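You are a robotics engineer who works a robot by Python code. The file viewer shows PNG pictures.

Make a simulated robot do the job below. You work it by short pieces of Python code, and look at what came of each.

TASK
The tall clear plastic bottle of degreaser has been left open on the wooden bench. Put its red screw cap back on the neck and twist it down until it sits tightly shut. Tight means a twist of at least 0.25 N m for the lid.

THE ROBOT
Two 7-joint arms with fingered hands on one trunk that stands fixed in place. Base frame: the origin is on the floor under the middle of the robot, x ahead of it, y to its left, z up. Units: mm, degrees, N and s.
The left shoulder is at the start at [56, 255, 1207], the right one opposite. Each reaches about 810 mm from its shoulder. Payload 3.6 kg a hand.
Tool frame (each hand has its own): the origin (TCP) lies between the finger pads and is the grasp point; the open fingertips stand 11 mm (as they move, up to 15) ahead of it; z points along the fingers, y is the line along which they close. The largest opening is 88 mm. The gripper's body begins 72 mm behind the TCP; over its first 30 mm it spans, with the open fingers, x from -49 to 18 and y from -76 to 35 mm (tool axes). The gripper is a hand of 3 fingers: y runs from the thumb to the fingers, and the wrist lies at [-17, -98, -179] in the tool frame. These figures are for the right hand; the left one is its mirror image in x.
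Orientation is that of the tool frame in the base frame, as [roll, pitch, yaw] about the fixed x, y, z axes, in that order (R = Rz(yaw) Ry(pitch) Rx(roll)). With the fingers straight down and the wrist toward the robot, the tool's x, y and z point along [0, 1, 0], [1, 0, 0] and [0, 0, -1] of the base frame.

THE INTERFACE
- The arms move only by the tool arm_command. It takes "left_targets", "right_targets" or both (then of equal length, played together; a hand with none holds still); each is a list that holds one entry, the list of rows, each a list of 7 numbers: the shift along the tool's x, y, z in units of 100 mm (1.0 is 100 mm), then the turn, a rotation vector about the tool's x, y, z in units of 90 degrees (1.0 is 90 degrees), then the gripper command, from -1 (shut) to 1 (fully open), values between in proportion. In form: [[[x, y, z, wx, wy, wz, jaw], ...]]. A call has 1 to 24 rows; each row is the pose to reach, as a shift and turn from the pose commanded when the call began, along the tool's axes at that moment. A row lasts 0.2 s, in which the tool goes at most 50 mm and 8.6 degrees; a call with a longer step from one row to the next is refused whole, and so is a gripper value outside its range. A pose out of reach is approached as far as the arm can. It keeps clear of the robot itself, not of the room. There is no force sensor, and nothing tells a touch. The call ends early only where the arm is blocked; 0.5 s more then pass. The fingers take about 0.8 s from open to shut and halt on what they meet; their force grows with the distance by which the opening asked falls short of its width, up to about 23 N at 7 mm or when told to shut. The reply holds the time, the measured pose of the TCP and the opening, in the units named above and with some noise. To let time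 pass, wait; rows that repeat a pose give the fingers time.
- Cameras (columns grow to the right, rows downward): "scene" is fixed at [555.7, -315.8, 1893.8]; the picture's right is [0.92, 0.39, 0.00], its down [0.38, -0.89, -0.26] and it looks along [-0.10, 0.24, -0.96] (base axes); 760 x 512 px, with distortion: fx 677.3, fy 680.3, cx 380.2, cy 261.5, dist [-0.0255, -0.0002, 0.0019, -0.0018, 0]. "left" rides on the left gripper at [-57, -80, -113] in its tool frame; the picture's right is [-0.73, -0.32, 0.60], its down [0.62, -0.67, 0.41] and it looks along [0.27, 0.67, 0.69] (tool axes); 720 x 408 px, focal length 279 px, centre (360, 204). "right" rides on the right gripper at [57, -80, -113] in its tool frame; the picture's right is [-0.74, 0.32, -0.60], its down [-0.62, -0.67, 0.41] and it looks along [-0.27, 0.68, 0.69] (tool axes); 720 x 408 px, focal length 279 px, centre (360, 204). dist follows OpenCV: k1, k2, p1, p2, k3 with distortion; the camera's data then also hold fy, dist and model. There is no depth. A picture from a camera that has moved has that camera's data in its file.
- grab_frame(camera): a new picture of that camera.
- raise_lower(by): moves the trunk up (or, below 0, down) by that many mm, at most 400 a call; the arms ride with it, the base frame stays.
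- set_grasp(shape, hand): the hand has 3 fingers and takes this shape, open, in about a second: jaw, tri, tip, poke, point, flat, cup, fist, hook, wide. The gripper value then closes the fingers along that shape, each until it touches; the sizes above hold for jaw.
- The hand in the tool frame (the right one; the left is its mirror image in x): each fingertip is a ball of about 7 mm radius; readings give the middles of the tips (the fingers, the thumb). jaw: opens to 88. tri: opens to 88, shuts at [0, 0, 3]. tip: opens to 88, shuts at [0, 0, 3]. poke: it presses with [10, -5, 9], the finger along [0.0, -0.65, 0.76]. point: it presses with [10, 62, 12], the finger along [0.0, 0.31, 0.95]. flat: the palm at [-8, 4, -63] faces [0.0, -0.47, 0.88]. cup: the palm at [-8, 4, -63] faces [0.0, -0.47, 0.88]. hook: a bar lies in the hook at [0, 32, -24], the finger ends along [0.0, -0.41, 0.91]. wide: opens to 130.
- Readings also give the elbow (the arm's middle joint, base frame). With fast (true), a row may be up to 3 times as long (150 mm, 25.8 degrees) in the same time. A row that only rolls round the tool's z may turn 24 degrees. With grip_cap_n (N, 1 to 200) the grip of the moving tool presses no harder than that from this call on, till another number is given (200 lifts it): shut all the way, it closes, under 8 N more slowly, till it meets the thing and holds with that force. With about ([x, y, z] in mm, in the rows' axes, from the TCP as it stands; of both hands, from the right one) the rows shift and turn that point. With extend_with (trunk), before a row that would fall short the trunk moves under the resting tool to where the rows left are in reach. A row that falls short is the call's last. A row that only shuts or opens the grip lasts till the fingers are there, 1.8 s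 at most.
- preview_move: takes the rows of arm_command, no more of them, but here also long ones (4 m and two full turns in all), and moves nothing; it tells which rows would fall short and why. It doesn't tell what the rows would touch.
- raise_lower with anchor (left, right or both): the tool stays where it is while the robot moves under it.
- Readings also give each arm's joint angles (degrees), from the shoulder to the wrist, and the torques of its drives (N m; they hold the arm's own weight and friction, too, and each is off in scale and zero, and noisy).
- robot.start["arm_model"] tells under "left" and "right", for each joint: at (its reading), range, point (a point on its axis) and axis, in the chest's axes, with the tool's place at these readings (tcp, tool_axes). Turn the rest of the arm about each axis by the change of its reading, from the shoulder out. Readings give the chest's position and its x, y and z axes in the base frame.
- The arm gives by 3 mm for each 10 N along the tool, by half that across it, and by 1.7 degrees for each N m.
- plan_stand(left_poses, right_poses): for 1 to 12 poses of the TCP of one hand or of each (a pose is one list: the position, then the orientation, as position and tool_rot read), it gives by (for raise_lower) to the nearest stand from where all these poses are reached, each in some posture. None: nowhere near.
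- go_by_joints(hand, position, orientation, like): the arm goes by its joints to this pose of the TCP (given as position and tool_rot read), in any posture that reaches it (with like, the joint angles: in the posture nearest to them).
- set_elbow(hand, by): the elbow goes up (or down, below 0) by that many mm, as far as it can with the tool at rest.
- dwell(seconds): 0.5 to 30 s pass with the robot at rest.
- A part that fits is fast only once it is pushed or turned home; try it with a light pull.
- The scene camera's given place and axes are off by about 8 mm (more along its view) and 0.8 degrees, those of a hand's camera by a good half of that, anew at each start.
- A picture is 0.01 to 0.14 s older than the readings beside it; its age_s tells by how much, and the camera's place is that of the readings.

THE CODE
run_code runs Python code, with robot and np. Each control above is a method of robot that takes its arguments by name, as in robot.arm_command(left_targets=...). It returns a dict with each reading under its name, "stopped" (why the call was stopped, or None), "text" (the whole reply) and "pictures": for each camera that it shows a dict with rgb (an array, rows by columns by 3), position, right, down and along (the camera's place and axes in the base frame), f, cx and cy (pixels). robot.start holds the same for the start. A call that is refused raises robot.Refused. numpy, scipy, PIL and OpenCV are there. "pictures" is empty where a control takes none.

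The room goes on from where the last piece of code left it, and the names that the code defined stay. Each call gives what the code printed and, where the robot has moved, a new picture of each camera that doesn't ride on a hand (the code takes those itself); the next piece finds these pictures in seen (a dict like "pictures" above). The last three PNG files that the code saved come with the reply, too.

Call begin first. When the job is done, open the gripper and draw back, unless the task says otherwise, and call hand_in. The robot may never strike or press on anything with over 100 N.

Request:
begin()

```text
The code runs in /workdir/runs/start0.
t: 0.0
left_position: [477.4, -2.9, 1296.7]
left_tool_rot: [-180.0, -0.1, 90.0]
left_finger_gap: 87.8
left_shape: jaw
left_fingertips: [[-10.8, 50.8, 3.2], [10.5, 51.6, 2.7], [-0.1, -51.3, 0.1]]
left_joint angles: [113.1, 4.5, -59.2, 84.8, 65.8, -115.4, 69.4]
left_joint torques: [12.72, 2.25, 5.23, -0.16, -0.48, 0.06, -0.07]
left_elbow: [347.7, 256.5, 1319.1]
right_position: [410.9, -400.3, 1344.3]
right_tool_rot: [-180.0, 0.0, 90.1]
right_finger_gap: 87.6
right_shape: jaw
right_fingertips: [[10.7, 51.2, 3.5], [-10.0, 50.6, 3.3], [0.0, -51.5, 1.2]]
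right_joint angles: [9.8, 124.1, 29.7, 98.1, 117.2, -79.2, 23.5]
right_joint torques: [7.14, 6.55, 6.55, -2.3, -0.13, 0.31, 0.03]
right_elbow: [66.9, -506.0, 1396.4]
trunk travel left (down, up): [-350.0, 407.0]
chest position: [39.9, -1.1, 1207.4]
chest axes: [[0.9954, 0.0001, -0.0957], [0.0, 1.0, 0.0012], [0.0957, -0.0012, 0.9954]]
at 0 s; pictures: scene
```

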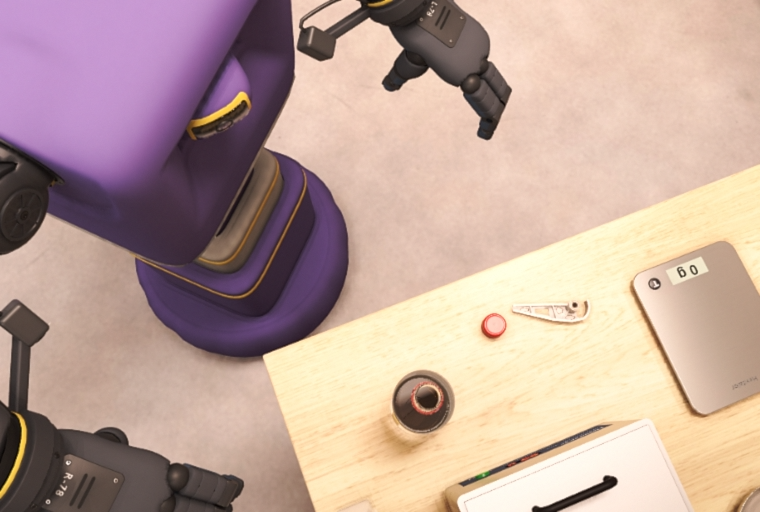

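```python
from PIL import Image
import cv2, json
print(robot.start.keys())
print(robot.start['arm_model'])
def save(p,name,scale=1):
    im=Image.fromarray(p['rgb'])
    if scale!=1: im=im.resize((int(im.width*scale),int(im.height*scale)),Image.LANCZOS)
    im.save(name)
for c in ['left','right','scene']:
    r=robot.grab_frame(camera=c)
    p=r['pictures'][c]
    print({k:v for k,v in p.items() if k!='rgb'})
    save(p,c+'.png',2)
```

```text
dict_keys(['stopped', 'text', 't', 'left_position', 'left_tool_rot', 'left_finger_gap', 'left_shape', 'left_fingertips', 'left_joint angles', 'left_joint torques', 'left_elbow', 'right_position', 'right_tool_rot', 'right_finger_gap', 'right_shape', 'right_fingertips', 'right_joint angles', 'right_joint torques', 'right_elbow', 'trunk travel left (down, up)', 'chest position', 'chest axes', 'pictures', 'arm_model'])
{'left': {'at': [113.1, 4.54, -59.16, 84.85, 65.79, -115.44, 69.4], 'range': [[-66.0, 170.0], [-23.0, 147.0], [-147.0, 147.0], [2.0, 144.0], [-164.0, 164.0], [-115.0, 115.0], [-172.0, 172.0]], 'point': [[16.6, 188.0, 0.4], [16.6, 256.0, 0.3], [102.3, 263.5, 37.2], [298.3, 255.9, 137.6], [320.0, 182.6, 196.8], [308.8, 17.2, 301.0], [346.0, 17.1, 260.5]], 'axis': [[-0.0001, -1.0, 0.0012], [-0.3948, 0.0011, 0.9187], [-0.9159, -0.0795, -0.3935], [0.3763, -0.5119, -0.7722], [0.0572, 0.8447, -0.5321], [-0.6891, -0.3523, -0.6333], [-0.6769, 0.0009, 0.7361]], 'slides': [False, False, False, False, False, False, False], 'tcp': [423.6, 0.2, 132.5], 'tool_axes': [[0.0002, 1.0, -0.001], [0.9952, -0.0001, 0.0977], [0.0977, -0.001, -0.9952]]}, 'right': {'at': [9.81, 124.06, 29.67, 98.07, 117.22, -79.17, 23.46], 'range': [[-66.0, 170.0], [-23.0, 147.0], [-147.0, 147.0], [2.0, 144.0], [-164.0, 164.0], [-115.0, 115.0], [-172.0, 172.0]],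 'point': [[16.6, -185.1, 0.8], [16.6, -253.2, 0.9], [7.5, -330.7, 52.6], [9.2, -503.3, 189.5], [82.5, -490.0, 251.1], [237.3, -413.4, 343.3], [274.5, -413.5, 302.8]], 'axis': [[-0.0001, -1.0, 0.0012], [-0.9849, -0.0001, -0.173], [-0.097, -0.8278, 0.5526], [-0.6121, 0.4874, 0.6227], [0.7907, 0.3913, 0.4709], [0.2926, -0.9171, 0.2708], [0.6768, -0.0015, -0.7362]], 'slides': [False, False, False, False, False, False, False], 'tcp': [352.1, -397.0, 174.7], 'tool_axes': [[0.0006, 1.0, -0.0015], [0.9952, -0.0004, 0.0974], [0.0974, -0.0016, -0.9952]]}}
{'position': array([ 397. ,  -60.7, 1410.1]), 'right': array([-0.3187, -0.734 , -0.5997]), 'down': array([-0.6652,  0.624 , -0.41  ]), 'along': array([ 0.6751,  0.2683, -0.6872]), 'f': 278.7, 'cx': 360.0, 'cy': 204.0, 'age_s': 0.021}
{'position': array([ 331.8, -342.7, 1457. ]), 'right': array([ 0.3191, -0.7355,  0.5976]), 'down': array([-0.6648, -0.6232, -0.412 ]), 'along': array([ 0.6754, -0.2659, -0.6878]), 'f': 278.7, 'cx': 360.0, 'cy': 204.0, 'age_s': 0.046}
{'position': array([ 555.7, -315.8, 1893.8]), 'right': array([0.9204, 0.391 , 0.    ]), 'down': array([ 0.3772, -0.8879, -0.2634]), 'along': array([-0.103 ,  0.2424, -0.9647]), 'f': 677.3, 'cx': 380.2, 'cy': 261.5, 'fy': 680.3, 'dist': array([-0.0255, -0.0002,  0.0019, -0.0018,  0.    ]), 'model': 'radial', 'age_s': 0.031}
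at 0 s; pictures: left.png, right.png, scene.png
```

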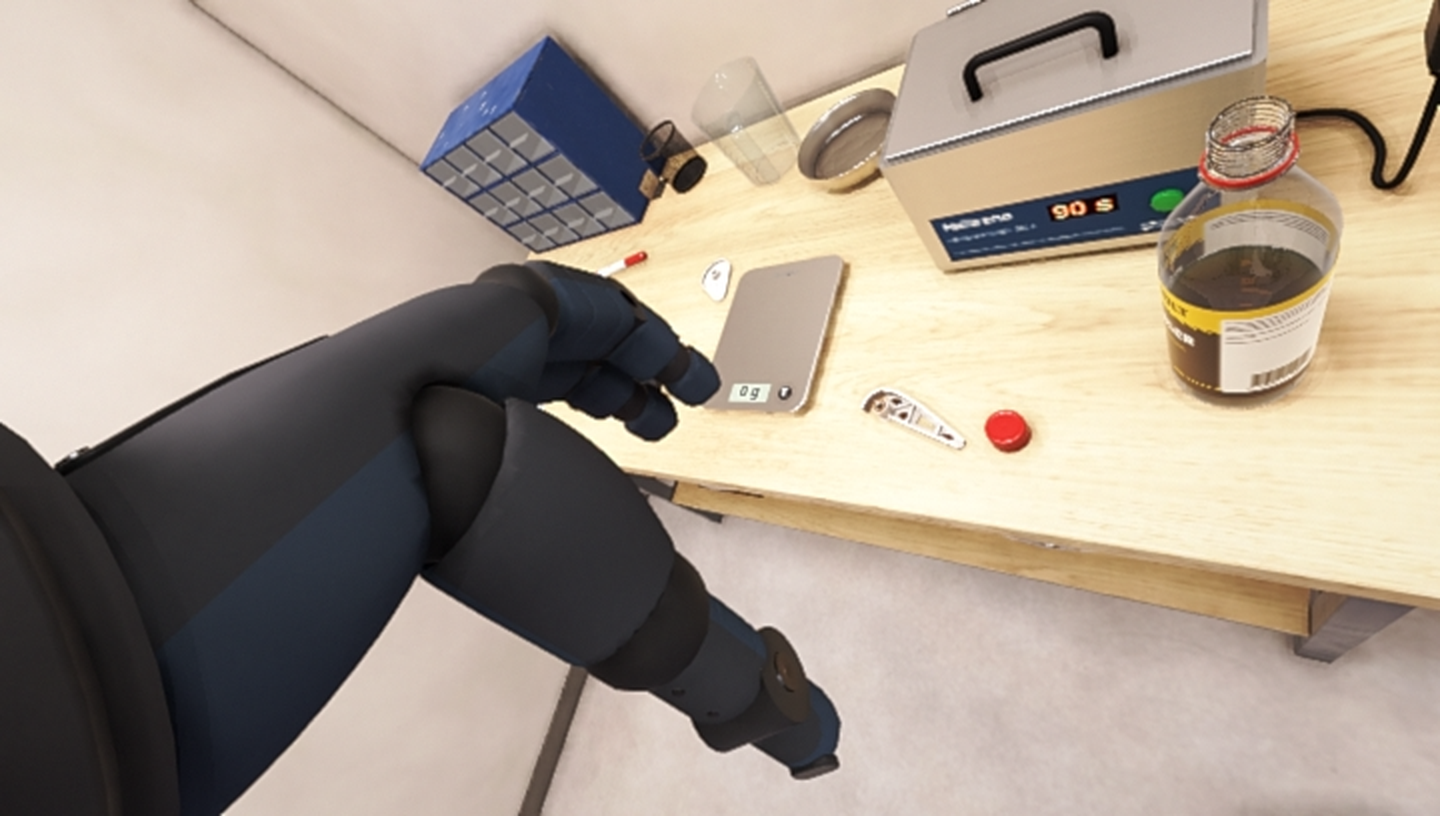

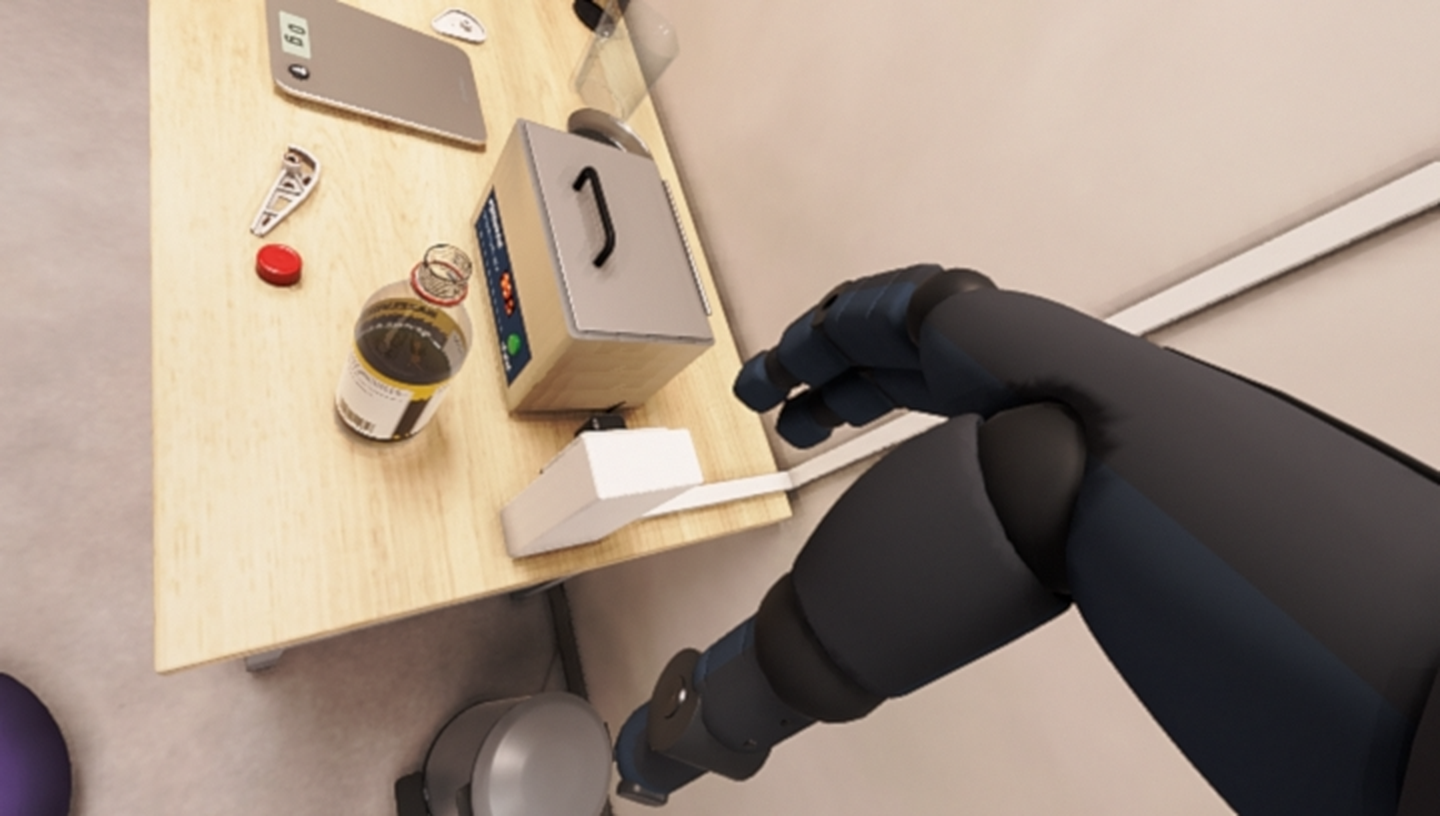

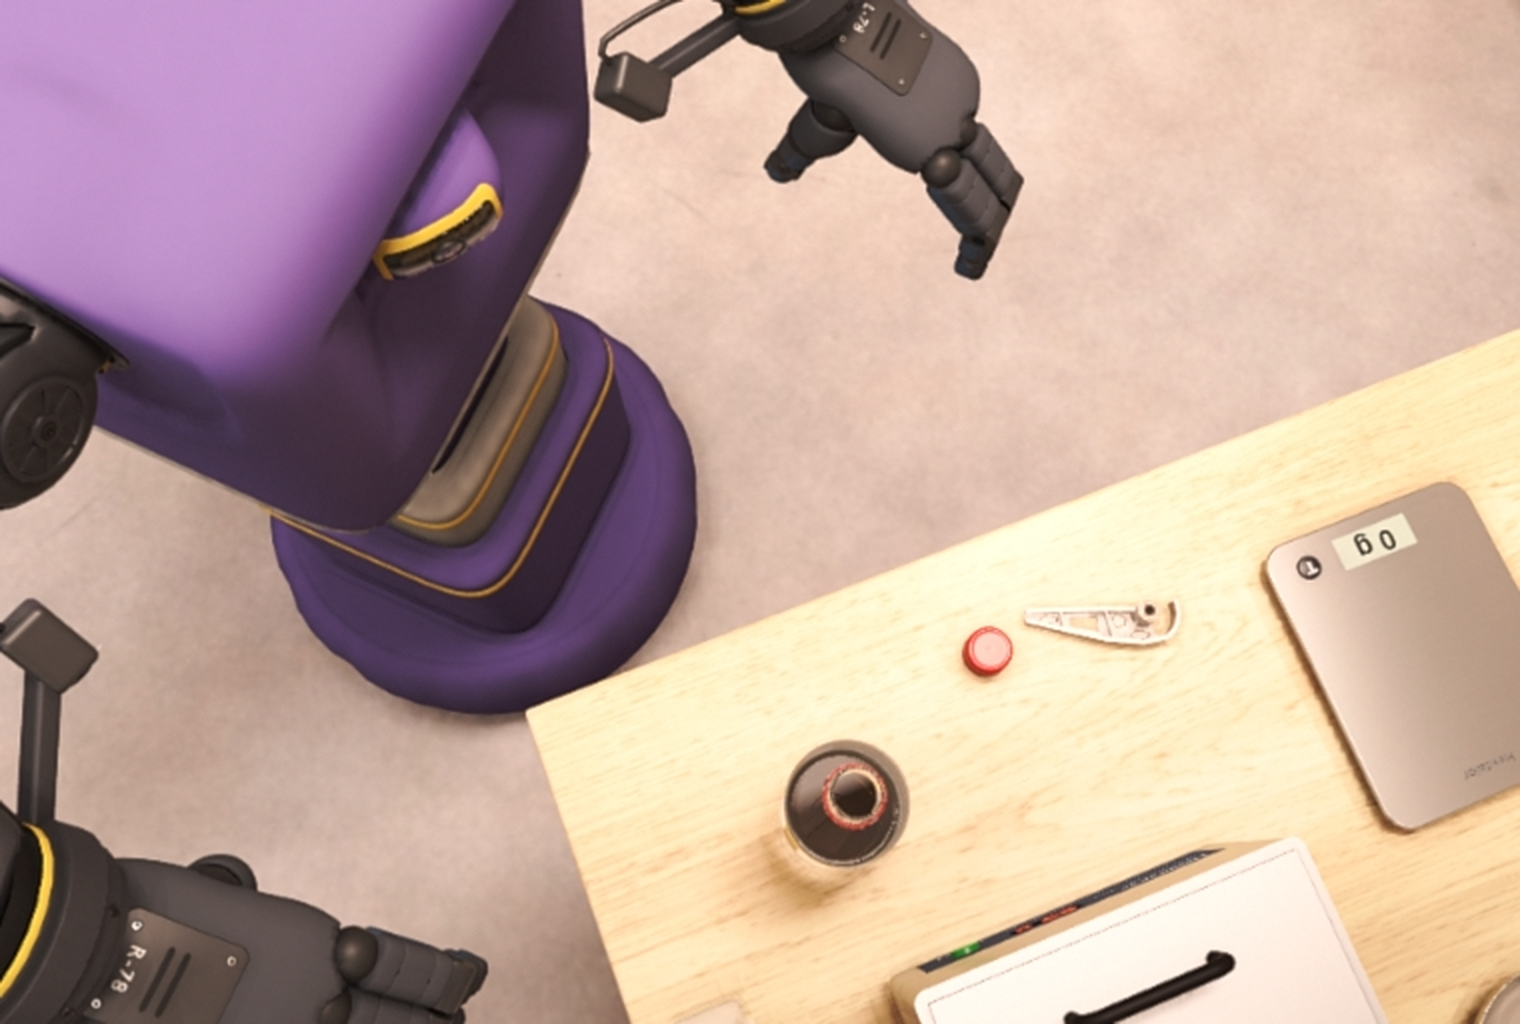

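```python
from scipy.spatial.transform import Rotation as Rot
P0={c:robot.grab_frame(camera=c)['pictures'][c] for c in ['left','right','scene']}
def ray(p,u,v):
    if 'dist' in p:
        K=np.array([[p['f'],0,p['cx']],[0,p['fy'],p['cy']],[0,0,1]])
        x,y=cv2.undistortPoints(np.array([[[u,v]]],float),K,np.array(p['dist'],float))[0,0]
    else:
        x=(u-p['cx'])/p['f'];y=(v-p['cy'])/p['f']
    d=np.array(p['along'])+x*np.array(p['right'])+y*np.array(p['down'])
    return np.array(p['position'],float),d/np.linalg.norm(d)
def proj(p,X):
    X=np.atleast_2d(np.array(X,float))-p['position']
    z=X@p['along'];x=X@p['right']/z;y=X@p['down']/z
    if 'dist' in p:
        k1,k2,p1,p2,k3=p['dist'];r2=x*x+y*y
        s=1+k1*r2+k2*r2*r2
        x,y=x*s+2*p1*x*y+p2*(r2+2*x*x),y*s+p1*(r2+2*y*y)+2*p2*x*y
    return np.stack([p['cx']+p['f']*x,p['cy']+p.get('fy',p['f'])*y],1)
def tri(obs):
    A=np.zeros((3,3));b=np.zeros(3)
    R=[ray(*o) for o in obs]
    for o,d in R:
        M=np.eye(3)-np.outer(d,d);A+=M;b+=M@o
    X=np.linalg.solve(A,b)
    return X.round(1),[round(float(np.linalg.norm(np.cross(X-o,d))),1) for o,d in R]
def onz(p,u,v,z):
    o,d=ray(p,u,v);return (o+d*(z-o[2])/d[2]).round(1)
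L,R_,S=P0['left'],P0['right'],P0['scene']
print('cap',tri([(L,1007/2,427/2),(R_,279/2,260/2),(S,989/2,650/2)]))
print('mouth',tri([(L,1251/2,122/2),(R_,448/2,264/2),(S,857/2,793/2)]))
print('corner',tri([(R_,158/2,671/2),(S,527/2,711/2)]))
print('T button',tri([(L,785/2,393/2),(R_,299/2,72/2),(S,1309/2,567/2)]))
print('tip',tri([(L,964/2,443/2),(R_,256/2,233/2),(S,1026/2,616/2)]))
def crop(p,box,name,s=5):
    im=Image.fromarray(p['rgb']).crop(box);im=im.resize((im.width*s,im.height*s),Image.BICUBIC);im.save(name)
crop(L,(480,30,700,240),'a.png');crop(R_,(110,100,270,240),'b.png',6);crop(S,(370,290,530,460),'c.png',6)
```

```text
cap (array([637.5, -98.6, 921.9]), [6.4, 1.1, 6.1])
mouth (array([ 581. , -249.9, 1142.9]), [3.2, 1.4, 4.3])
corner (array([ 345.8, -267.7,  883.4]), [5.0, 5.0])
T button (array([836.8,  55.6, 917.1]), [7.6, 4.0, 4.8])
tip (array([654.9, -61.9, 908.1]), [6.9, 1.8, 6.9])
at 0 s; pictures: a.png, b.png, c.png
```

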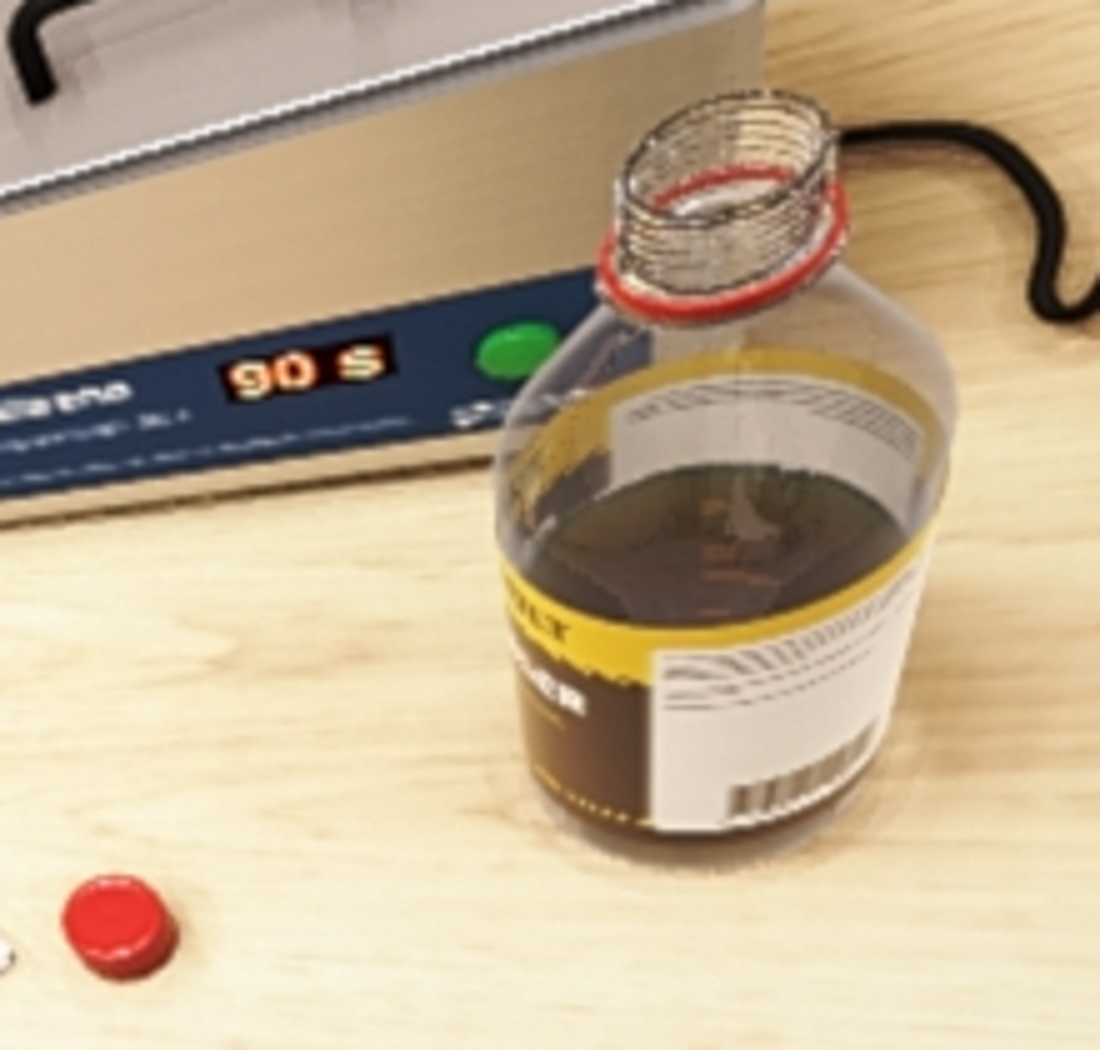

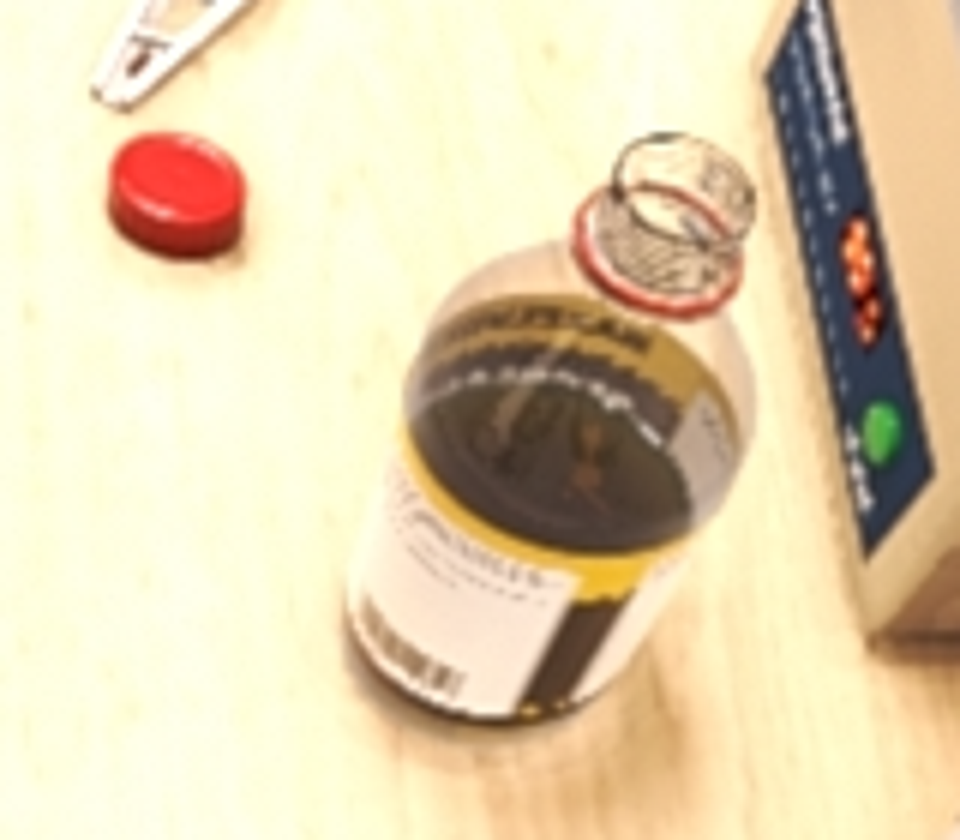

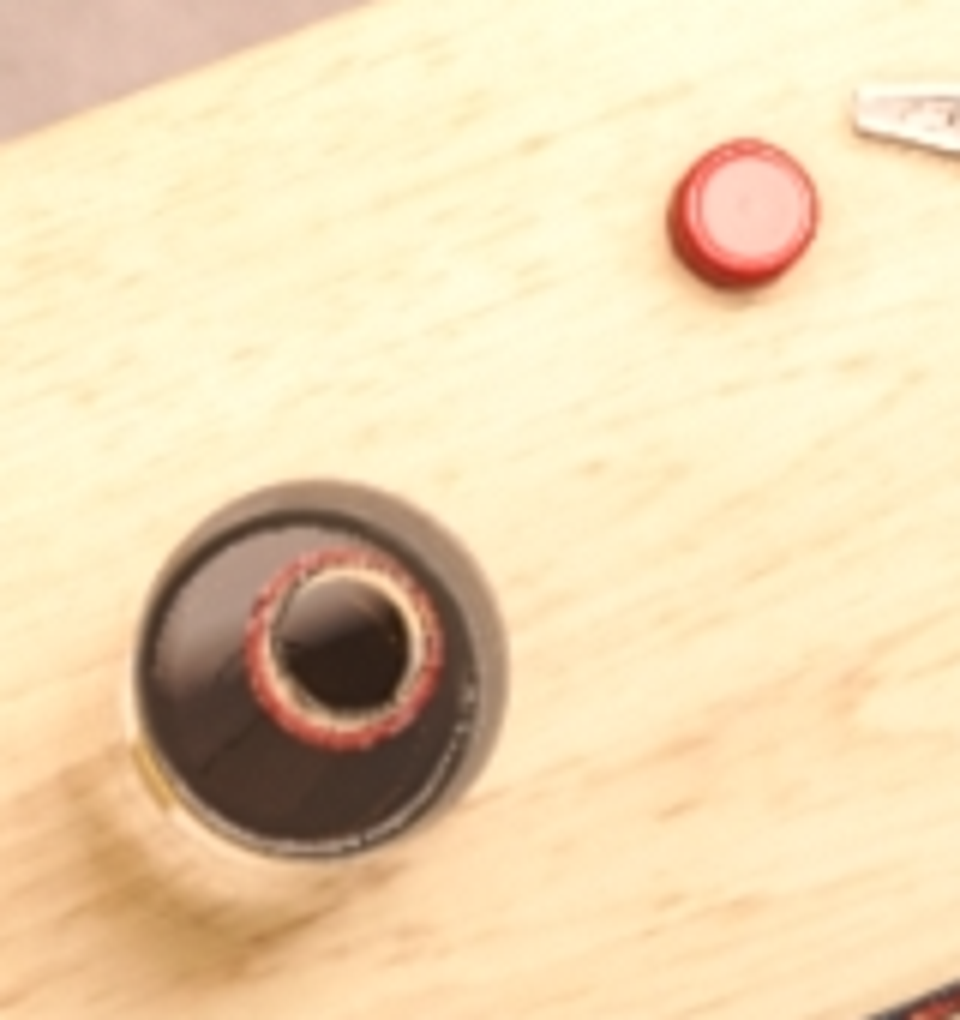

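```python
import time
for n,(u,v) in dict(corner=(527,711),edge=(1519,328),side=(634,1023)).items(): print(n,onz(S,u/2,v/2,900))
print('cleaner bottom',onz(R_,511/2,413/2,902),onz(R_,474/2,230/2,902),onz(L,945/2,270/2,902))
print('cleaner top',tri([(R_,575/2,335/2),(S,915/2,995/2),(L,1255/2,50/2)]),tri([(R_,521/2,120/2),(S,1300/2,840/2),(L,887/2,160/2)]))
print('socket',onz(R_,513/2,558/2,902),onz(R_,503/2,512/2,902))
def Rrpy(r): return Rot.from_euler('xyz',r,degrees=True).as_matrix()
def rpy(R): return Rot.from_matrix(R).as_euler('xyz',degrees=True)
def Rz(a): return Rot.from_euler('z',a,degrees=True).as_matrix()
RD=np.array([[0,1,0],[1,0,0],[0,0,-1.]])
def down(a): return Rz(a)@RD
def side(az,tilt=0):
    z=np.array([np.cos(np.radians(az))*np.cos(np.radians(tilt)),np.sin(np.radians(az))*np.cos(np.radians(tilt)),-np.sin(np.radians(tilt))])
    y=np.array([-np.sin(np.radians(az)),np.cos(np.radians(az)),0]);x=np.cross(y,z)
    return np.stack([x,y,z],1)
def pose(p,R): return [float(v) for v in list(p)+list(rpy(R))]
for az in [-45,-60,-75,-90]:
    print(az,robot.plan_stand(left_poses=[pose([581,-250,1010],side(az))])['text'])
for a in [-90,-60,-30,0,30,60,90,120]:
    print(a,robot.plan_stand(right_poses=[pose([581,-250,1140],down(a))])['text'],'|',robot.plan_stand(right_poses=[pose([637,-99,912],down(a))])['text'])
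```

```text
corner [ 347.8 -263.7  900. ]
edge [946.2 320.8 900. ]
side [ 508.9 -428.8  900. ]
cleaner bottom [ 665.1 -340.1  902. ] [ 837.3 -168.3  902. ] [ 833.5 -172.7  902. ]
cleaner top (array([ 658.4, -336. , 1079.9]), [3.7, 3.7, 1.4]) (array([ 833.9, -167.8, 1074.6]), [2.0, 6.4, 7.9])
socket [ 537.4 -430.   902. ] [ 569.5 -396.   902. ]
code3:19: UserWarning: Gimbal lock detected. Setting third angle to zero since it is not possible to uniquely determine all angles.
  print(az,robot.plan_stand(left_poses=[pose([581,-250,1010],side(az))])['text'])
-45 by: None
-60 by: -200.0
-75 by: -200.0
-90 by: -200.0
-90 by: 0.0 | by: None
-60 by: 0.0 | by: -100.0
-30 by: 0.0 | by: -200.0
0 by: 0.0 | by: -100.0
30 by: 0.0 | by: -100.0
60 by: 0.0 | by: -200.0
90 by: 0.0 | by: -300.0
120 by: None | by: -300.0
at 0 s; pictures: scene
```

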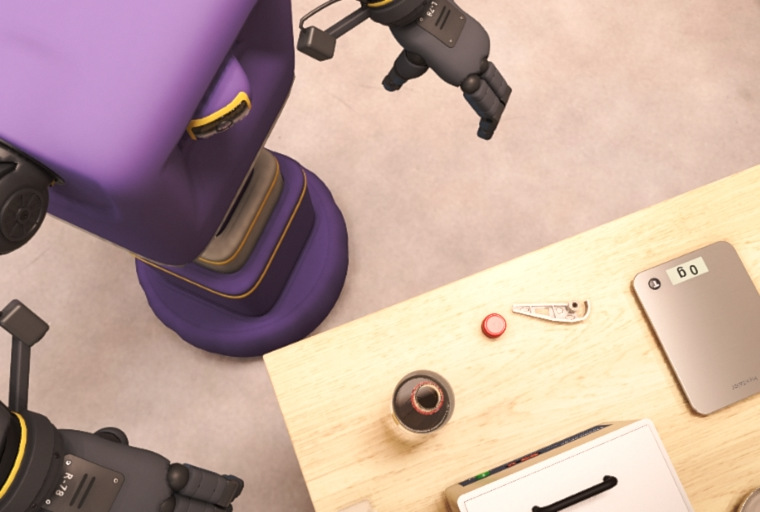

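```python
import warnings; warnings.filterwarnings('ignore')
from scipy.optimize import least_squares
AM=robot.start['arm_model']
def fk(h,q,st):
    m=AM[h];Rr=np.eye(3);t=np.zeros(3);pts=[]
    for i in range(7):
        a=np.array(m['axis'][i]);a=a/np.linalg.norm(a);p=np.array(m['point'][i])
        pts.append(Rr@p+t)
        Ri=Rot.from_rotvec(a*np.radians(q[i]-m['at'][i])).as_matrix()
        t=t+Rr@(p-Ri@p);Rr=Rr@Ri
    C=np.array(st['chest axes']).T;c=np.array(st['chest position'])
    return C@(Rr@np.array(m['tcp'])+t)+c, C@Rr@np.array(m['tool_axes']).T, np.array([C@p+c for p in pts])
def ik(h,p,R,st,q0,w=0.02):
    rg=np.array(AM[h]['range'])
    def f(q):
        pp,RR,_=fk(h,q,st)
        return np.r_[pp-p,np.degrees(Rot.from_matrix(RR@R.T).as_rotvec())*3,w*(q-q0)]
    s=least_squares(f,np.clip(q0,rg[:,0]+1,rg[:,1]-1),bounds=(rg[:,0],rg[:,1]))
    return s.x.round(0),round(float(np.linalg.norm(s.fun[:6])),1)
st=robot.start
print(fk('right',st['right_joint angles'],st))
for a in [-60,-30,0,30,60,90]:
    for p in ([581,-250,1140],[637,-99,912]):
        q,e=ik('right',np.array(p),down(a),st,np.array([40,60,20,70,60,-40,20.]))
        print(a,p,q,e,fk('right',q,st)[2][3].round())
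for az in [-45,-60,-75,-90]:
  for tilt in (0,20):
    q,e=ik('left',np.array([581,-250,1010]),side(az,tilt),st,np.array([70,4,-50,40,0,0,0.]))
    print(az,tilt,q,e,fk('left',q,st)[2][3].round())
```

```text
(array([ 406.99922242, -398.06951616, 1347.16681045]), array([[ 6.80253556e-04,  9.99943665e-01,  1.37248025e-03],
       [ 1.00000082e+00, -6.42602171e-04, -1.43863970e-03],
       [-1.39302464e-03,  1.37274574e-03, -9.99944742e-01]]), array([[  56.5002    , -186.1993    , 1206.38558   ],
       [  56.50977306, -254.29942   , 1206.40339851],
       [  52.40422988, -331.82576773, 1258.69813705],
       [  67.20363436, -504.48861337, 1394.72657766],
       [ 146.05345658, -491.15372027, 1449.03132962],
       [ 308.91912323, -414.47465734, 1526.00835631],
       [ 342.05728644, -414.57561014, 1482.12335607]]))
-60 [581, -250, 1140] [ 104.   31.  -83.   85.   60. -115.  103.] 0.0 [ 335. -390. 1252.]
-60 [637, -99, 912] [  65.  -11.  -39.   44.   -9. -100.   89.] 0.0 [ 329. -177. 1073.]
-30 [581, -250, 1140] [  81.   31.  -48.   95.   38. -115.   65.] 0.0 [ 331. -396. 1156.]
-30 [637, -99, 912] [ 56.  -2. -38.  66.  -5. -91.  62.] 0.0 [ 312. -225. 1027.]
0 [581, -250, 1140] [  72.   30.  -31.   97.   41. -107.   32.] 0.0 [ 321. -397. 1119.]
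0 [637, -99, 912] [ 53.   6. -37.  74.  11. -79.  34.] 0.0 [ 303. -269. 1013.]
30 [581, -250, 1140] [ 72.  33. -29.  90.  60. -98.   3.] 0.0 [ 314. -412. 1123.]
30 [637, -99, 912] [ 56.  11. -37.  70.  35. -70.   1.] 0.0 [ 311. -297. 1028.]
60 [581, -250, 1140] [  76.   29.  -25.   75.   73. -102.  -29.] 0.0 [ 328. -395. 1139.]
60 [637, -99, 912] [ 62.   8. -32.  54.  54. -73. -40.] 0.0 [ 330. -282. 1056.]
90 [581, -250, 1140] [  83.   21.  -23.   54.   75. -115.  -62.] 0.0 [ 351. -355. 1170.]
90 [637, -99, 912] [ 79.  -4. -11.  11.  46. -81. -88.] 5.4 [ 363. -227. 1146.]
-45 0 [ 63. -23. -90.  50. 146.  63.   8.] 22.4 [ 290.  106. 1059.]
-45 20 [ 71. -23. -90.  55.  -8. -68. 167.] 18.4 [ 308.  106. 1093.]
-60 0 [ 53. -23. -70.  48. 125.  42.   4.] 0.1 [ 268.  108. 1028.]
-60 20 [ 56. -23. -64.  56. -26. -50. 143.] 0.1 [ 279.  109. 1041.]
-75 0 [ 48. -20. -54.  51. 121.  16.  -8.] 0.1 [ 262.  126. 1008.]
-75 20 [ 48. -23. -46.  60. -12. -34. 106.] 0.0 [ 260.  114. 1015.]
-90 0 [ 59. -15. -67.  44.  55.   5.  78.] 0.1 [ 300.  148. 1041.]
-90 20 [ 50. -23. -36.  54.  27. -29.  61.] 0.0 [ 270.  117. 1023.]
at 0 s; pictures: none, as the robot has not moved
```

```python
for az,tilt in [(-60,0),(-70,0),(-70,15),(-80,10)]:
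  for rng in [(-30,0,30,60),(-60,-30,0,30,60,90)]:
    r=robot.plan_stand(left_poses=[pose([581,-250,1010],side(az,tilt))]*len(rng),right_poses=[pose([581,-250,1140],down(a)) for a in rng])
    print(az,tilt,rng,r['text'])
print(robot.plan_stand(right_poses=[pose([637,-99,912],down(20)),pose([637,-99,1200],down(20)),pose([581,-250,1200],down(20))])['text'])
```

```text
-60 0 (-30, 0, 30, 60) by: -200.0
-60 0 (-60, -30, 0, 30, 60, 90) by: -100.0
-70 0 (-30, 0, 30, 60) by: -200.0
-70 0 (-60, -30, 0, 30, 60, 90) by: -100.0
-70 15 (-30, 0, 30, 60) by: -200.0
-70 15 (-60, -30, 0, 30, 60, 90) by: -100.0
-80 10 (-30, 0, 30, 60) by: -200.0
-80 10 (-60, -30, 0, 30, 60, 90) by: -100.0
by: -100.0
at 0 s; pictures: scene
```

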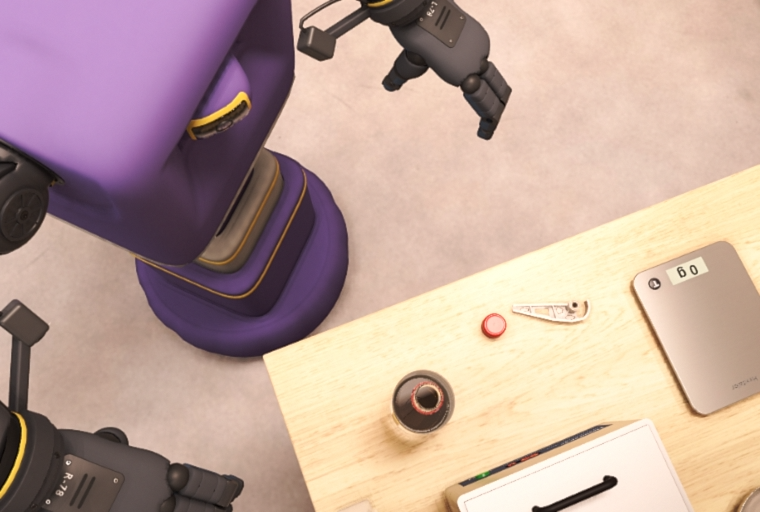

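```python
r=robot.raise_lower(by=-100);print(r['text'])
ST=r
CMD={}
def sync(r=None,hands=('left','right')):
    r=r or ST
    for h in hands: CMD[h]=[np.array(r[h+'_position'],float),Rrpy(r[h+'_tool_rot'])]
sync();JAW={'left':1.0,'right':1.0}
def mkrows(h,p,R,jaw,n):
    p0,R0=CMD[h]
    d=R0.T@(np.array(p,float)-p0);w=Rot.from_matrix(R0.T@R).as_rotvec()
    return [[float(v) for v in list(d*k/n/100)+list(np.degrees(w)*k/n/90)+[jaw]] for k in range(1,n+1)]
def nrows(h,p,R,v,w):
    p0,R0=CMD[h]
    return max(1,int(np.ceil(max(np.linalg.norm(np.array(p)-p0)/v,np.degrees(Rot.from_matrix(R0.T@R).magnitude())/w))))
def show(r,h):
    print(h,'t',r['t'],'pos',r[h+'_position'],'rot',r[h+'_tool_rot'],'gap',r[h+'_finger_gap'],'q',r[h+'_joint angles'],'elbow',r[h+'_elbow'],'stopped',r['stopped'])
def prev(h,p,R=None,v=25,w=6):
    R=CMD[h][1] if R is None else R
    n=min(24,nrows(h,p,R,v,w))
    return robot.preview_move(**{h+'_targets':[mkrows(h,p,R,JAW[h],n)]})['text']
def move(h,p=None,R=None,jaw=None,v=25,w=6,hold=0,quiet=False,**kw):
    global ST
    p=CMD[h][0] if p is None else np.array(p,float);R=CMD[h][1] if R is None else R
    if jaw is not None: JAW[h]=jaw
    n=nrows(h,p,R,v,w)
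    rows=mkrows(h,p,R,JAW[h],min(n,24-hold));rows+= [rows[-1]]*hold
    r=robot.arm_command(**{h+'_targets':[rows]},**kw);ST=r
    CMD[h]=[p.copy(),R.copy()]
    e=np.linalg.norm(np.array(r[h+'_position'])-p);ea=np.degrees(Rot.from_matrix(Rrpy(r[h+'_tool_rot'])@R.T).magnitude())
    if r['stopped'] or e>5 or ea>3:
        print('!!',r['text'])
        if r['stopped']: sync(r,[h])
    if not quiet: show(r,h);print('   err',(np.array(r[h+'_position'])-p).round(1),round(ea,2))
    return r
print(prev('right',[500,-300,1270],down(0)))
print(prev('left',[450,200,1200],down(0)))
```

```text
t: 1.8
left_position: [476.5, -2.8, 1197.7]
left_tool_rot: [-180.0, -0.1, 90.0]
left_finger_gap: 87.8
left_shape: jaw
left_fingertips: [[-10.8, 50.8, 3.2], [10.5, 51.6, 2.7], [-0.1, -51.3, 0.1]]
left_joint angles: [120.9, 6.7, -61.9, 91.0, 72.7, -115.4, 76.3]
left_joint torques: [11.46, 2.99, 5.6, -1.19, -0.59, 0.09, -0.12]
left_elbow: [369.0, 264.1, 1233.4]
right_position: [408.2, -400.1, 1246.3]
right_tool_rot: [-179.9, -0.1, 90.1]
right_finger_gap: 87.6
right_shape: jaw
right_fingertips: [[10.7, 51.2, 3.5], [-10.0, 50.6, 3.3], [0.0, -51.5, 1.2]]
right_joint angles: [20.3, 120.6, 29.1, 102.6, 116.4, -83.4, 25.6]
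right_joint torques: [5.09, 6.17, 5.66, -1.96, -0.25, 0.37, -0.01]
right_elbow: [77.1, -517.9, 1279.8]
trunk travel left (down, up): [-250.0, 507.0]
chest position: [68.4, -1.0, 1109.5]
chest axes: [[0.9847, 0.0002, -0.174], [0.0, 1.0, 0.0011], [0.174, -0.0011, 0.9847]]
every row is in reach
right fingertips at the last pose, as now bent (base frame): [[552.0, -289.0, 1267.0], [552.0, -309.0, 1268.0], [450.0, -299.0, 1269.0]]
every row is in reach
left fingertips at the last pose, as now bent (base frame): [[500.0, 191.0, 1197.0], [500.0, 211.0, 1197.0], [398.0, 201.0, 1199.0]]
at 2 s; pictures: scene
```

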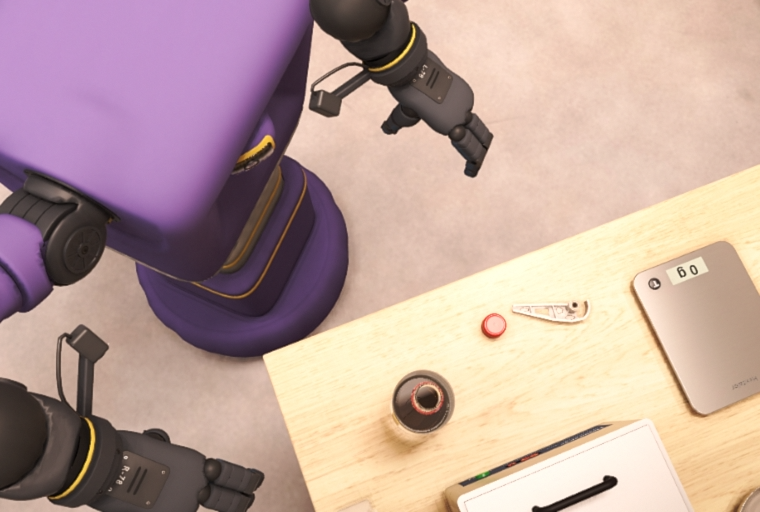

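```python
VIEWS=[]
def snap(c,keep=True):
    r=robot.grab_frame(camera=c);p=dict(r['pictures'][c]);p['cam']=c
    for k in ('position','right','down','along'): p[k]=np.array(p[k],float)
    if keep: VIEWS.append(p)
    return p
for c in ('left','right'):
    p=dict(P0[c]);p['cam']=c;VIEWS.append(p)
snap('left');snap('right')
move('left',[450,230,1150],down(-20));a=snap('left')
move('right',[500,-300,1240],down(0));b=snap('right')
move('right',[560,-260,1220],down(20));c=snap('right')
save(a,'a.png',2);save(b,'b.png',2);save(c,'c.png',2)
print(robot.grab_frame(camera='right').keys())
```

```text
left t 4.7 pos [448.5, 230.9, 1150.2] rot [180.0, 0.3, 70.3] gap 87.8 q [118.7, 57.6, -63.2, 118.7, 94.1, -94.7, 43.8] elbow [265.9, 506.8, 1171.9] stopped None
   err [-1.5  0.9  0.2] 0.42
right t 7.0 pos [501.4, -300.4, 1240.4] rot [179.8, 0.3, 90.0] gap 87.6 q [-0.7, 137.9, 40.2, 94.3, 119.6, -71.5, 33.8] elbow [156.6, -450.9, 1335.0] stopped None
   err [ 1.4 -0.4  0.4] 0.36
right t 8.4 pos [562.0, -257.2, 1221.6] rot [179.8, -0.1, 109.7] gap 87.6 q [-18.8, 140.0, 52.7, 82.6, 123.3, -67.4, 13.4] elbow [228.2, -436.7, 1314.4] stopped None
   err [2.  2.8 1.6] 0.37
dict_keys(['stopped', 'text', 'taken', 'pictures'])
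at 8 s; pictures: scene, a.png, b.png, c.png
```

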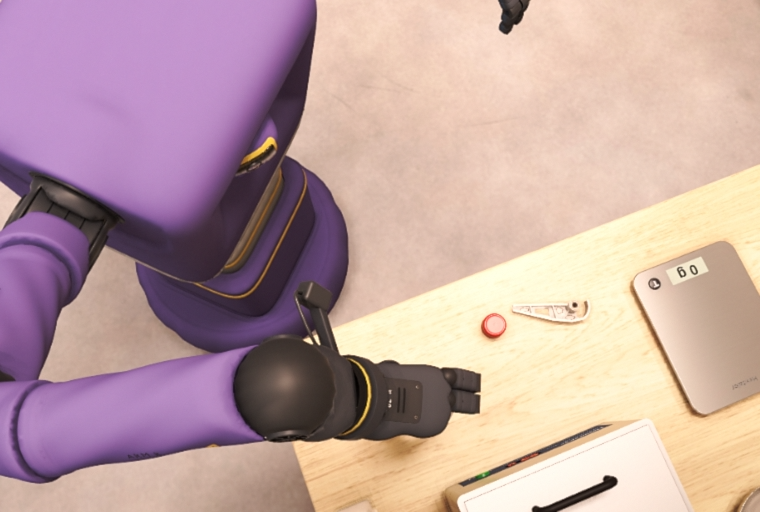

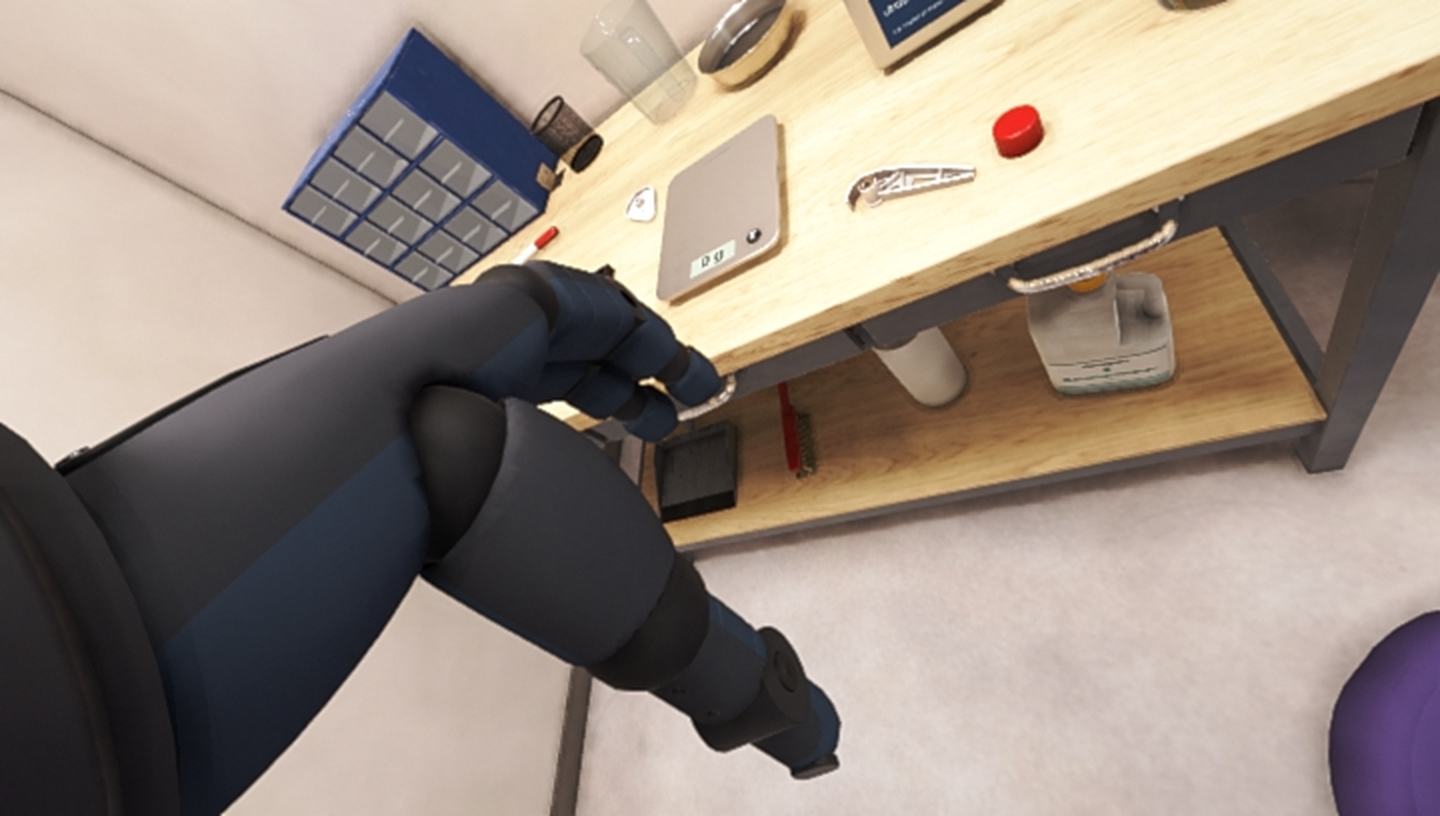

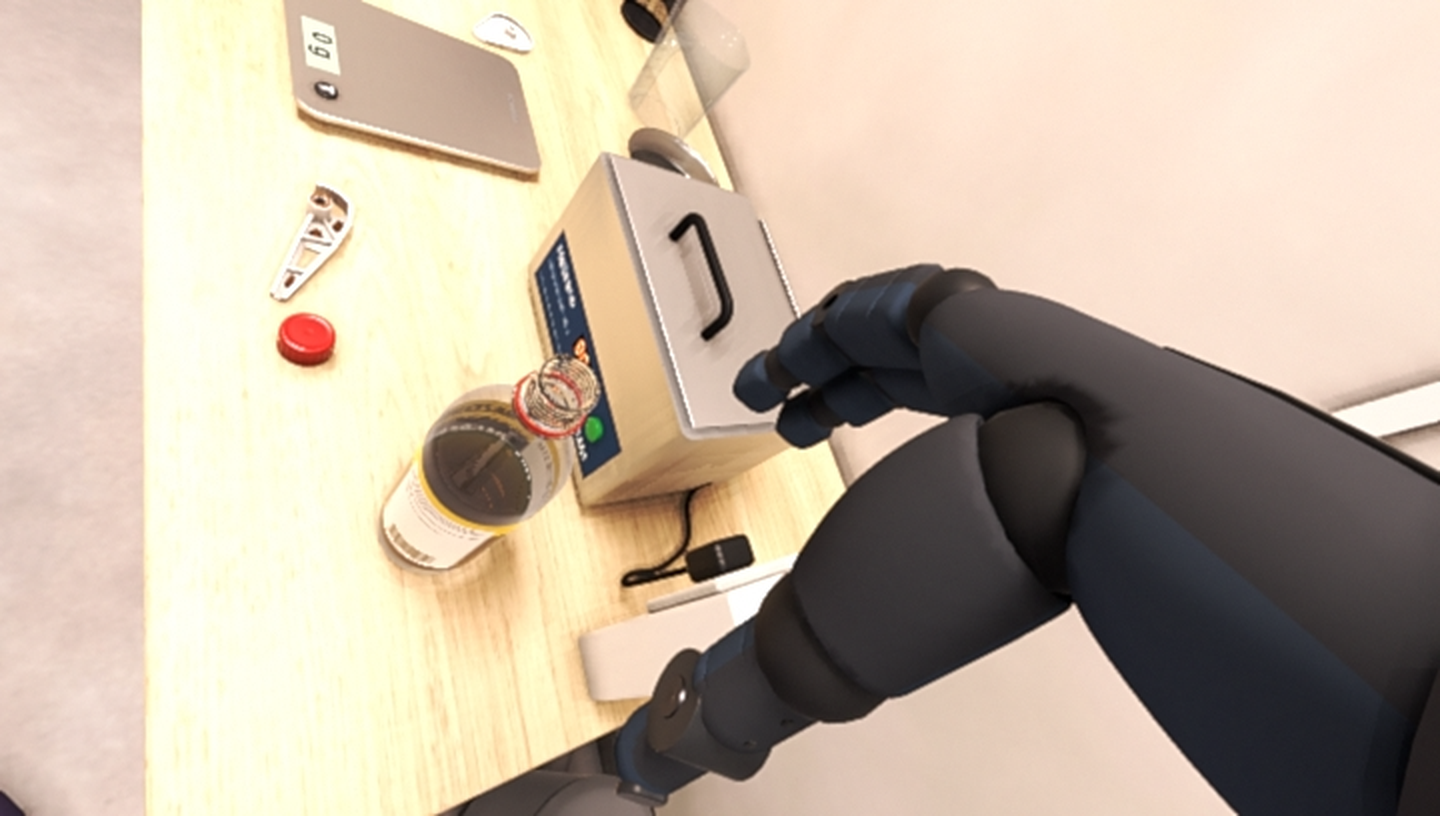

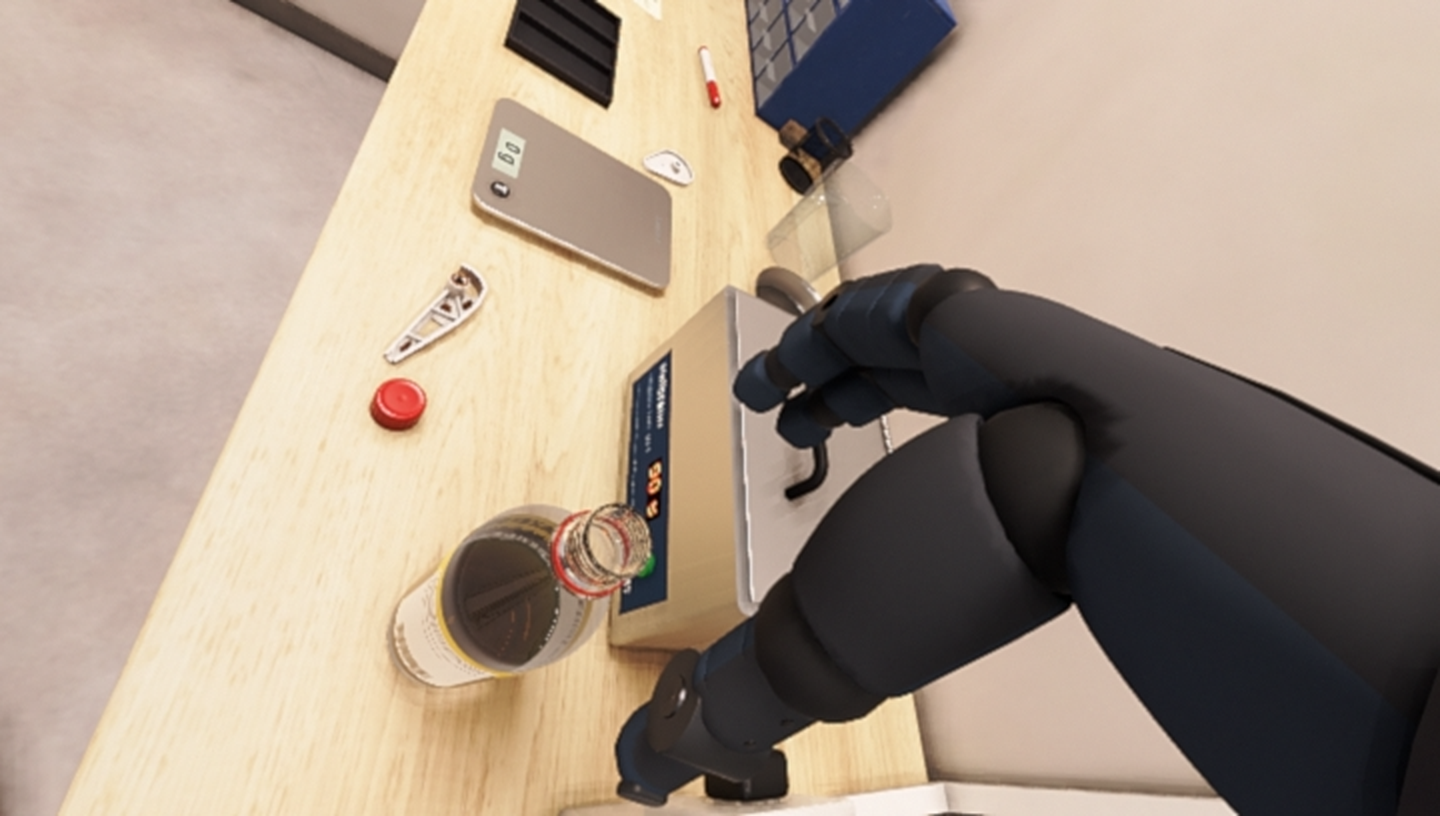

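```python
for p,a in [([560,-260,1220],-25),([580,-220,1220],55),([600,-100,1200],30),([620,-100,1050],30),([637,-99,915],30),([637,-99,915],0)]:
    print(p,a,prev('right',p,down(a)))
print(tri([(P0['right'],597/2,497/2),(S,735/2,1003/2)]))
for i in range(4):
    r=robot.dwell(seconds=0.5);show(r,'right')
```

```text
[560, -260, 1220] -25 every row is in reach
right fingertips at the last pose, as now bent (base frame): [[611.0, -272.0, 1218.0], [603.0, -290.0, 1218.0], [515.0, -237.0, 1219.0]]
[580, -220, 1220] 55 every row is in reach
right fingertips at the last pose, as now bent (base frame): [[602.0, -172.0, 1217.0], [618.0, -183.0, 1217.0], [552.0, -261.0, 1219.0]]
[600, -100, 1200] 30 right hand would fall short: row 5, 6, 7 (row 5: joint 2 at its end (1 is at the shoulder); short by 21.0 mm and 1.0 degrees; another posture of the arm reaches the last pose; with extend_with the robot looks for a place from which the rows are in reach)
right fingertips at the last pose, as now bent (base frame): [[640.0, -65.0, 1197.0], [650.0, -83.0, 1197.0], [557.0, -125.0, 1199.0]]
[620, -100, 1050] 30 right hand would fall short: row 9, 10 (row 9: joint 2 at its end (1 is at the shoulder); short by 13.0 mm and 1.0 degrees; another posture of the arm reaches the last pose; with extend_with the robot looks for a place from which the rows are in reach)
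right fingertips at the last pose, as now bent (base frame): [[661.0, -66.0, 1047.0], [671.0, -83.0, 1047.0], [577.0, -125.0, 1049.0]]
[637, -99, 915] 30 right hand would fall short: row 14, 15 (row 14: joint 1, 2 at its end (1 is at the shoulder); short by 25.0 mm and 1.0 degrees; another posture of the arm reaches the last pose; with extend_with the robot looks for a place from which the rows are in reach)
right fingertips at the last pose, as now bent (base frame): [[678.0, -65.0, 912.0], [688.0, -82.0, 912.0], [594.0, -124.0, 914.0]]
[637, -99, 915] 0 right hand would fall short: row 12, 13, 14, 15 (row 12: joint 1, 2 at its end (1 is at the shoulder); short by 13.0 mm and 1.0 degrees; another posture of the arm reaches the last pose; with extend_with the robot looks for a place from which the rows are in reach)
right fingertips at the last pose, as now bent (base frame): [[690.0, -89.0, 912.0], [690.0, -109.0, 912.0], [588.0, -99.0, 914.0]]
(array([ 558.3, -404.5, 1066.6]), [28.4, 28.4])
right t 8.9 pos [562.2, -257.3, 1221.5] rot [179.8, -0.1, 109.7] gap 87.6 q [-18.8, 139.9, 52.7, 82.6, 123.3, -67.4, 13.5] elbow [228.2, -436.7, 1314.4] stopped None
right t 9.4 pos [562.2, -257.4, 1221.6] rot [179.8, -0.1, 109.7] gap 87.6 q [-18.7, 139.9, 52.7, 82.6, 123.3, -67.4, 13.5] elbow [225.3, -438.5, 1316.0] stopped None
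right t 9.9 pos [562.2, -257.4, 1221.6] rot [179.8, -0.1, 109.6] gap 87.6 q [-18.7, 139.9, 52.7, 82.6, 123.3, -67.4, 13.5] elbow [225.3, -438.5, 1316.0] stopped None
right t 10.4 pos [562.2, -257.3, 1221.5] rot [179.8, -0.1, 109.7] gap 87.6 q [-18.7, 139.9, 52.7, 82.6, 123.3, -67.4, 13.5] elbow [226.0, -436.8, 1313.5] stopped None
at 10 s; pictures: scene
```

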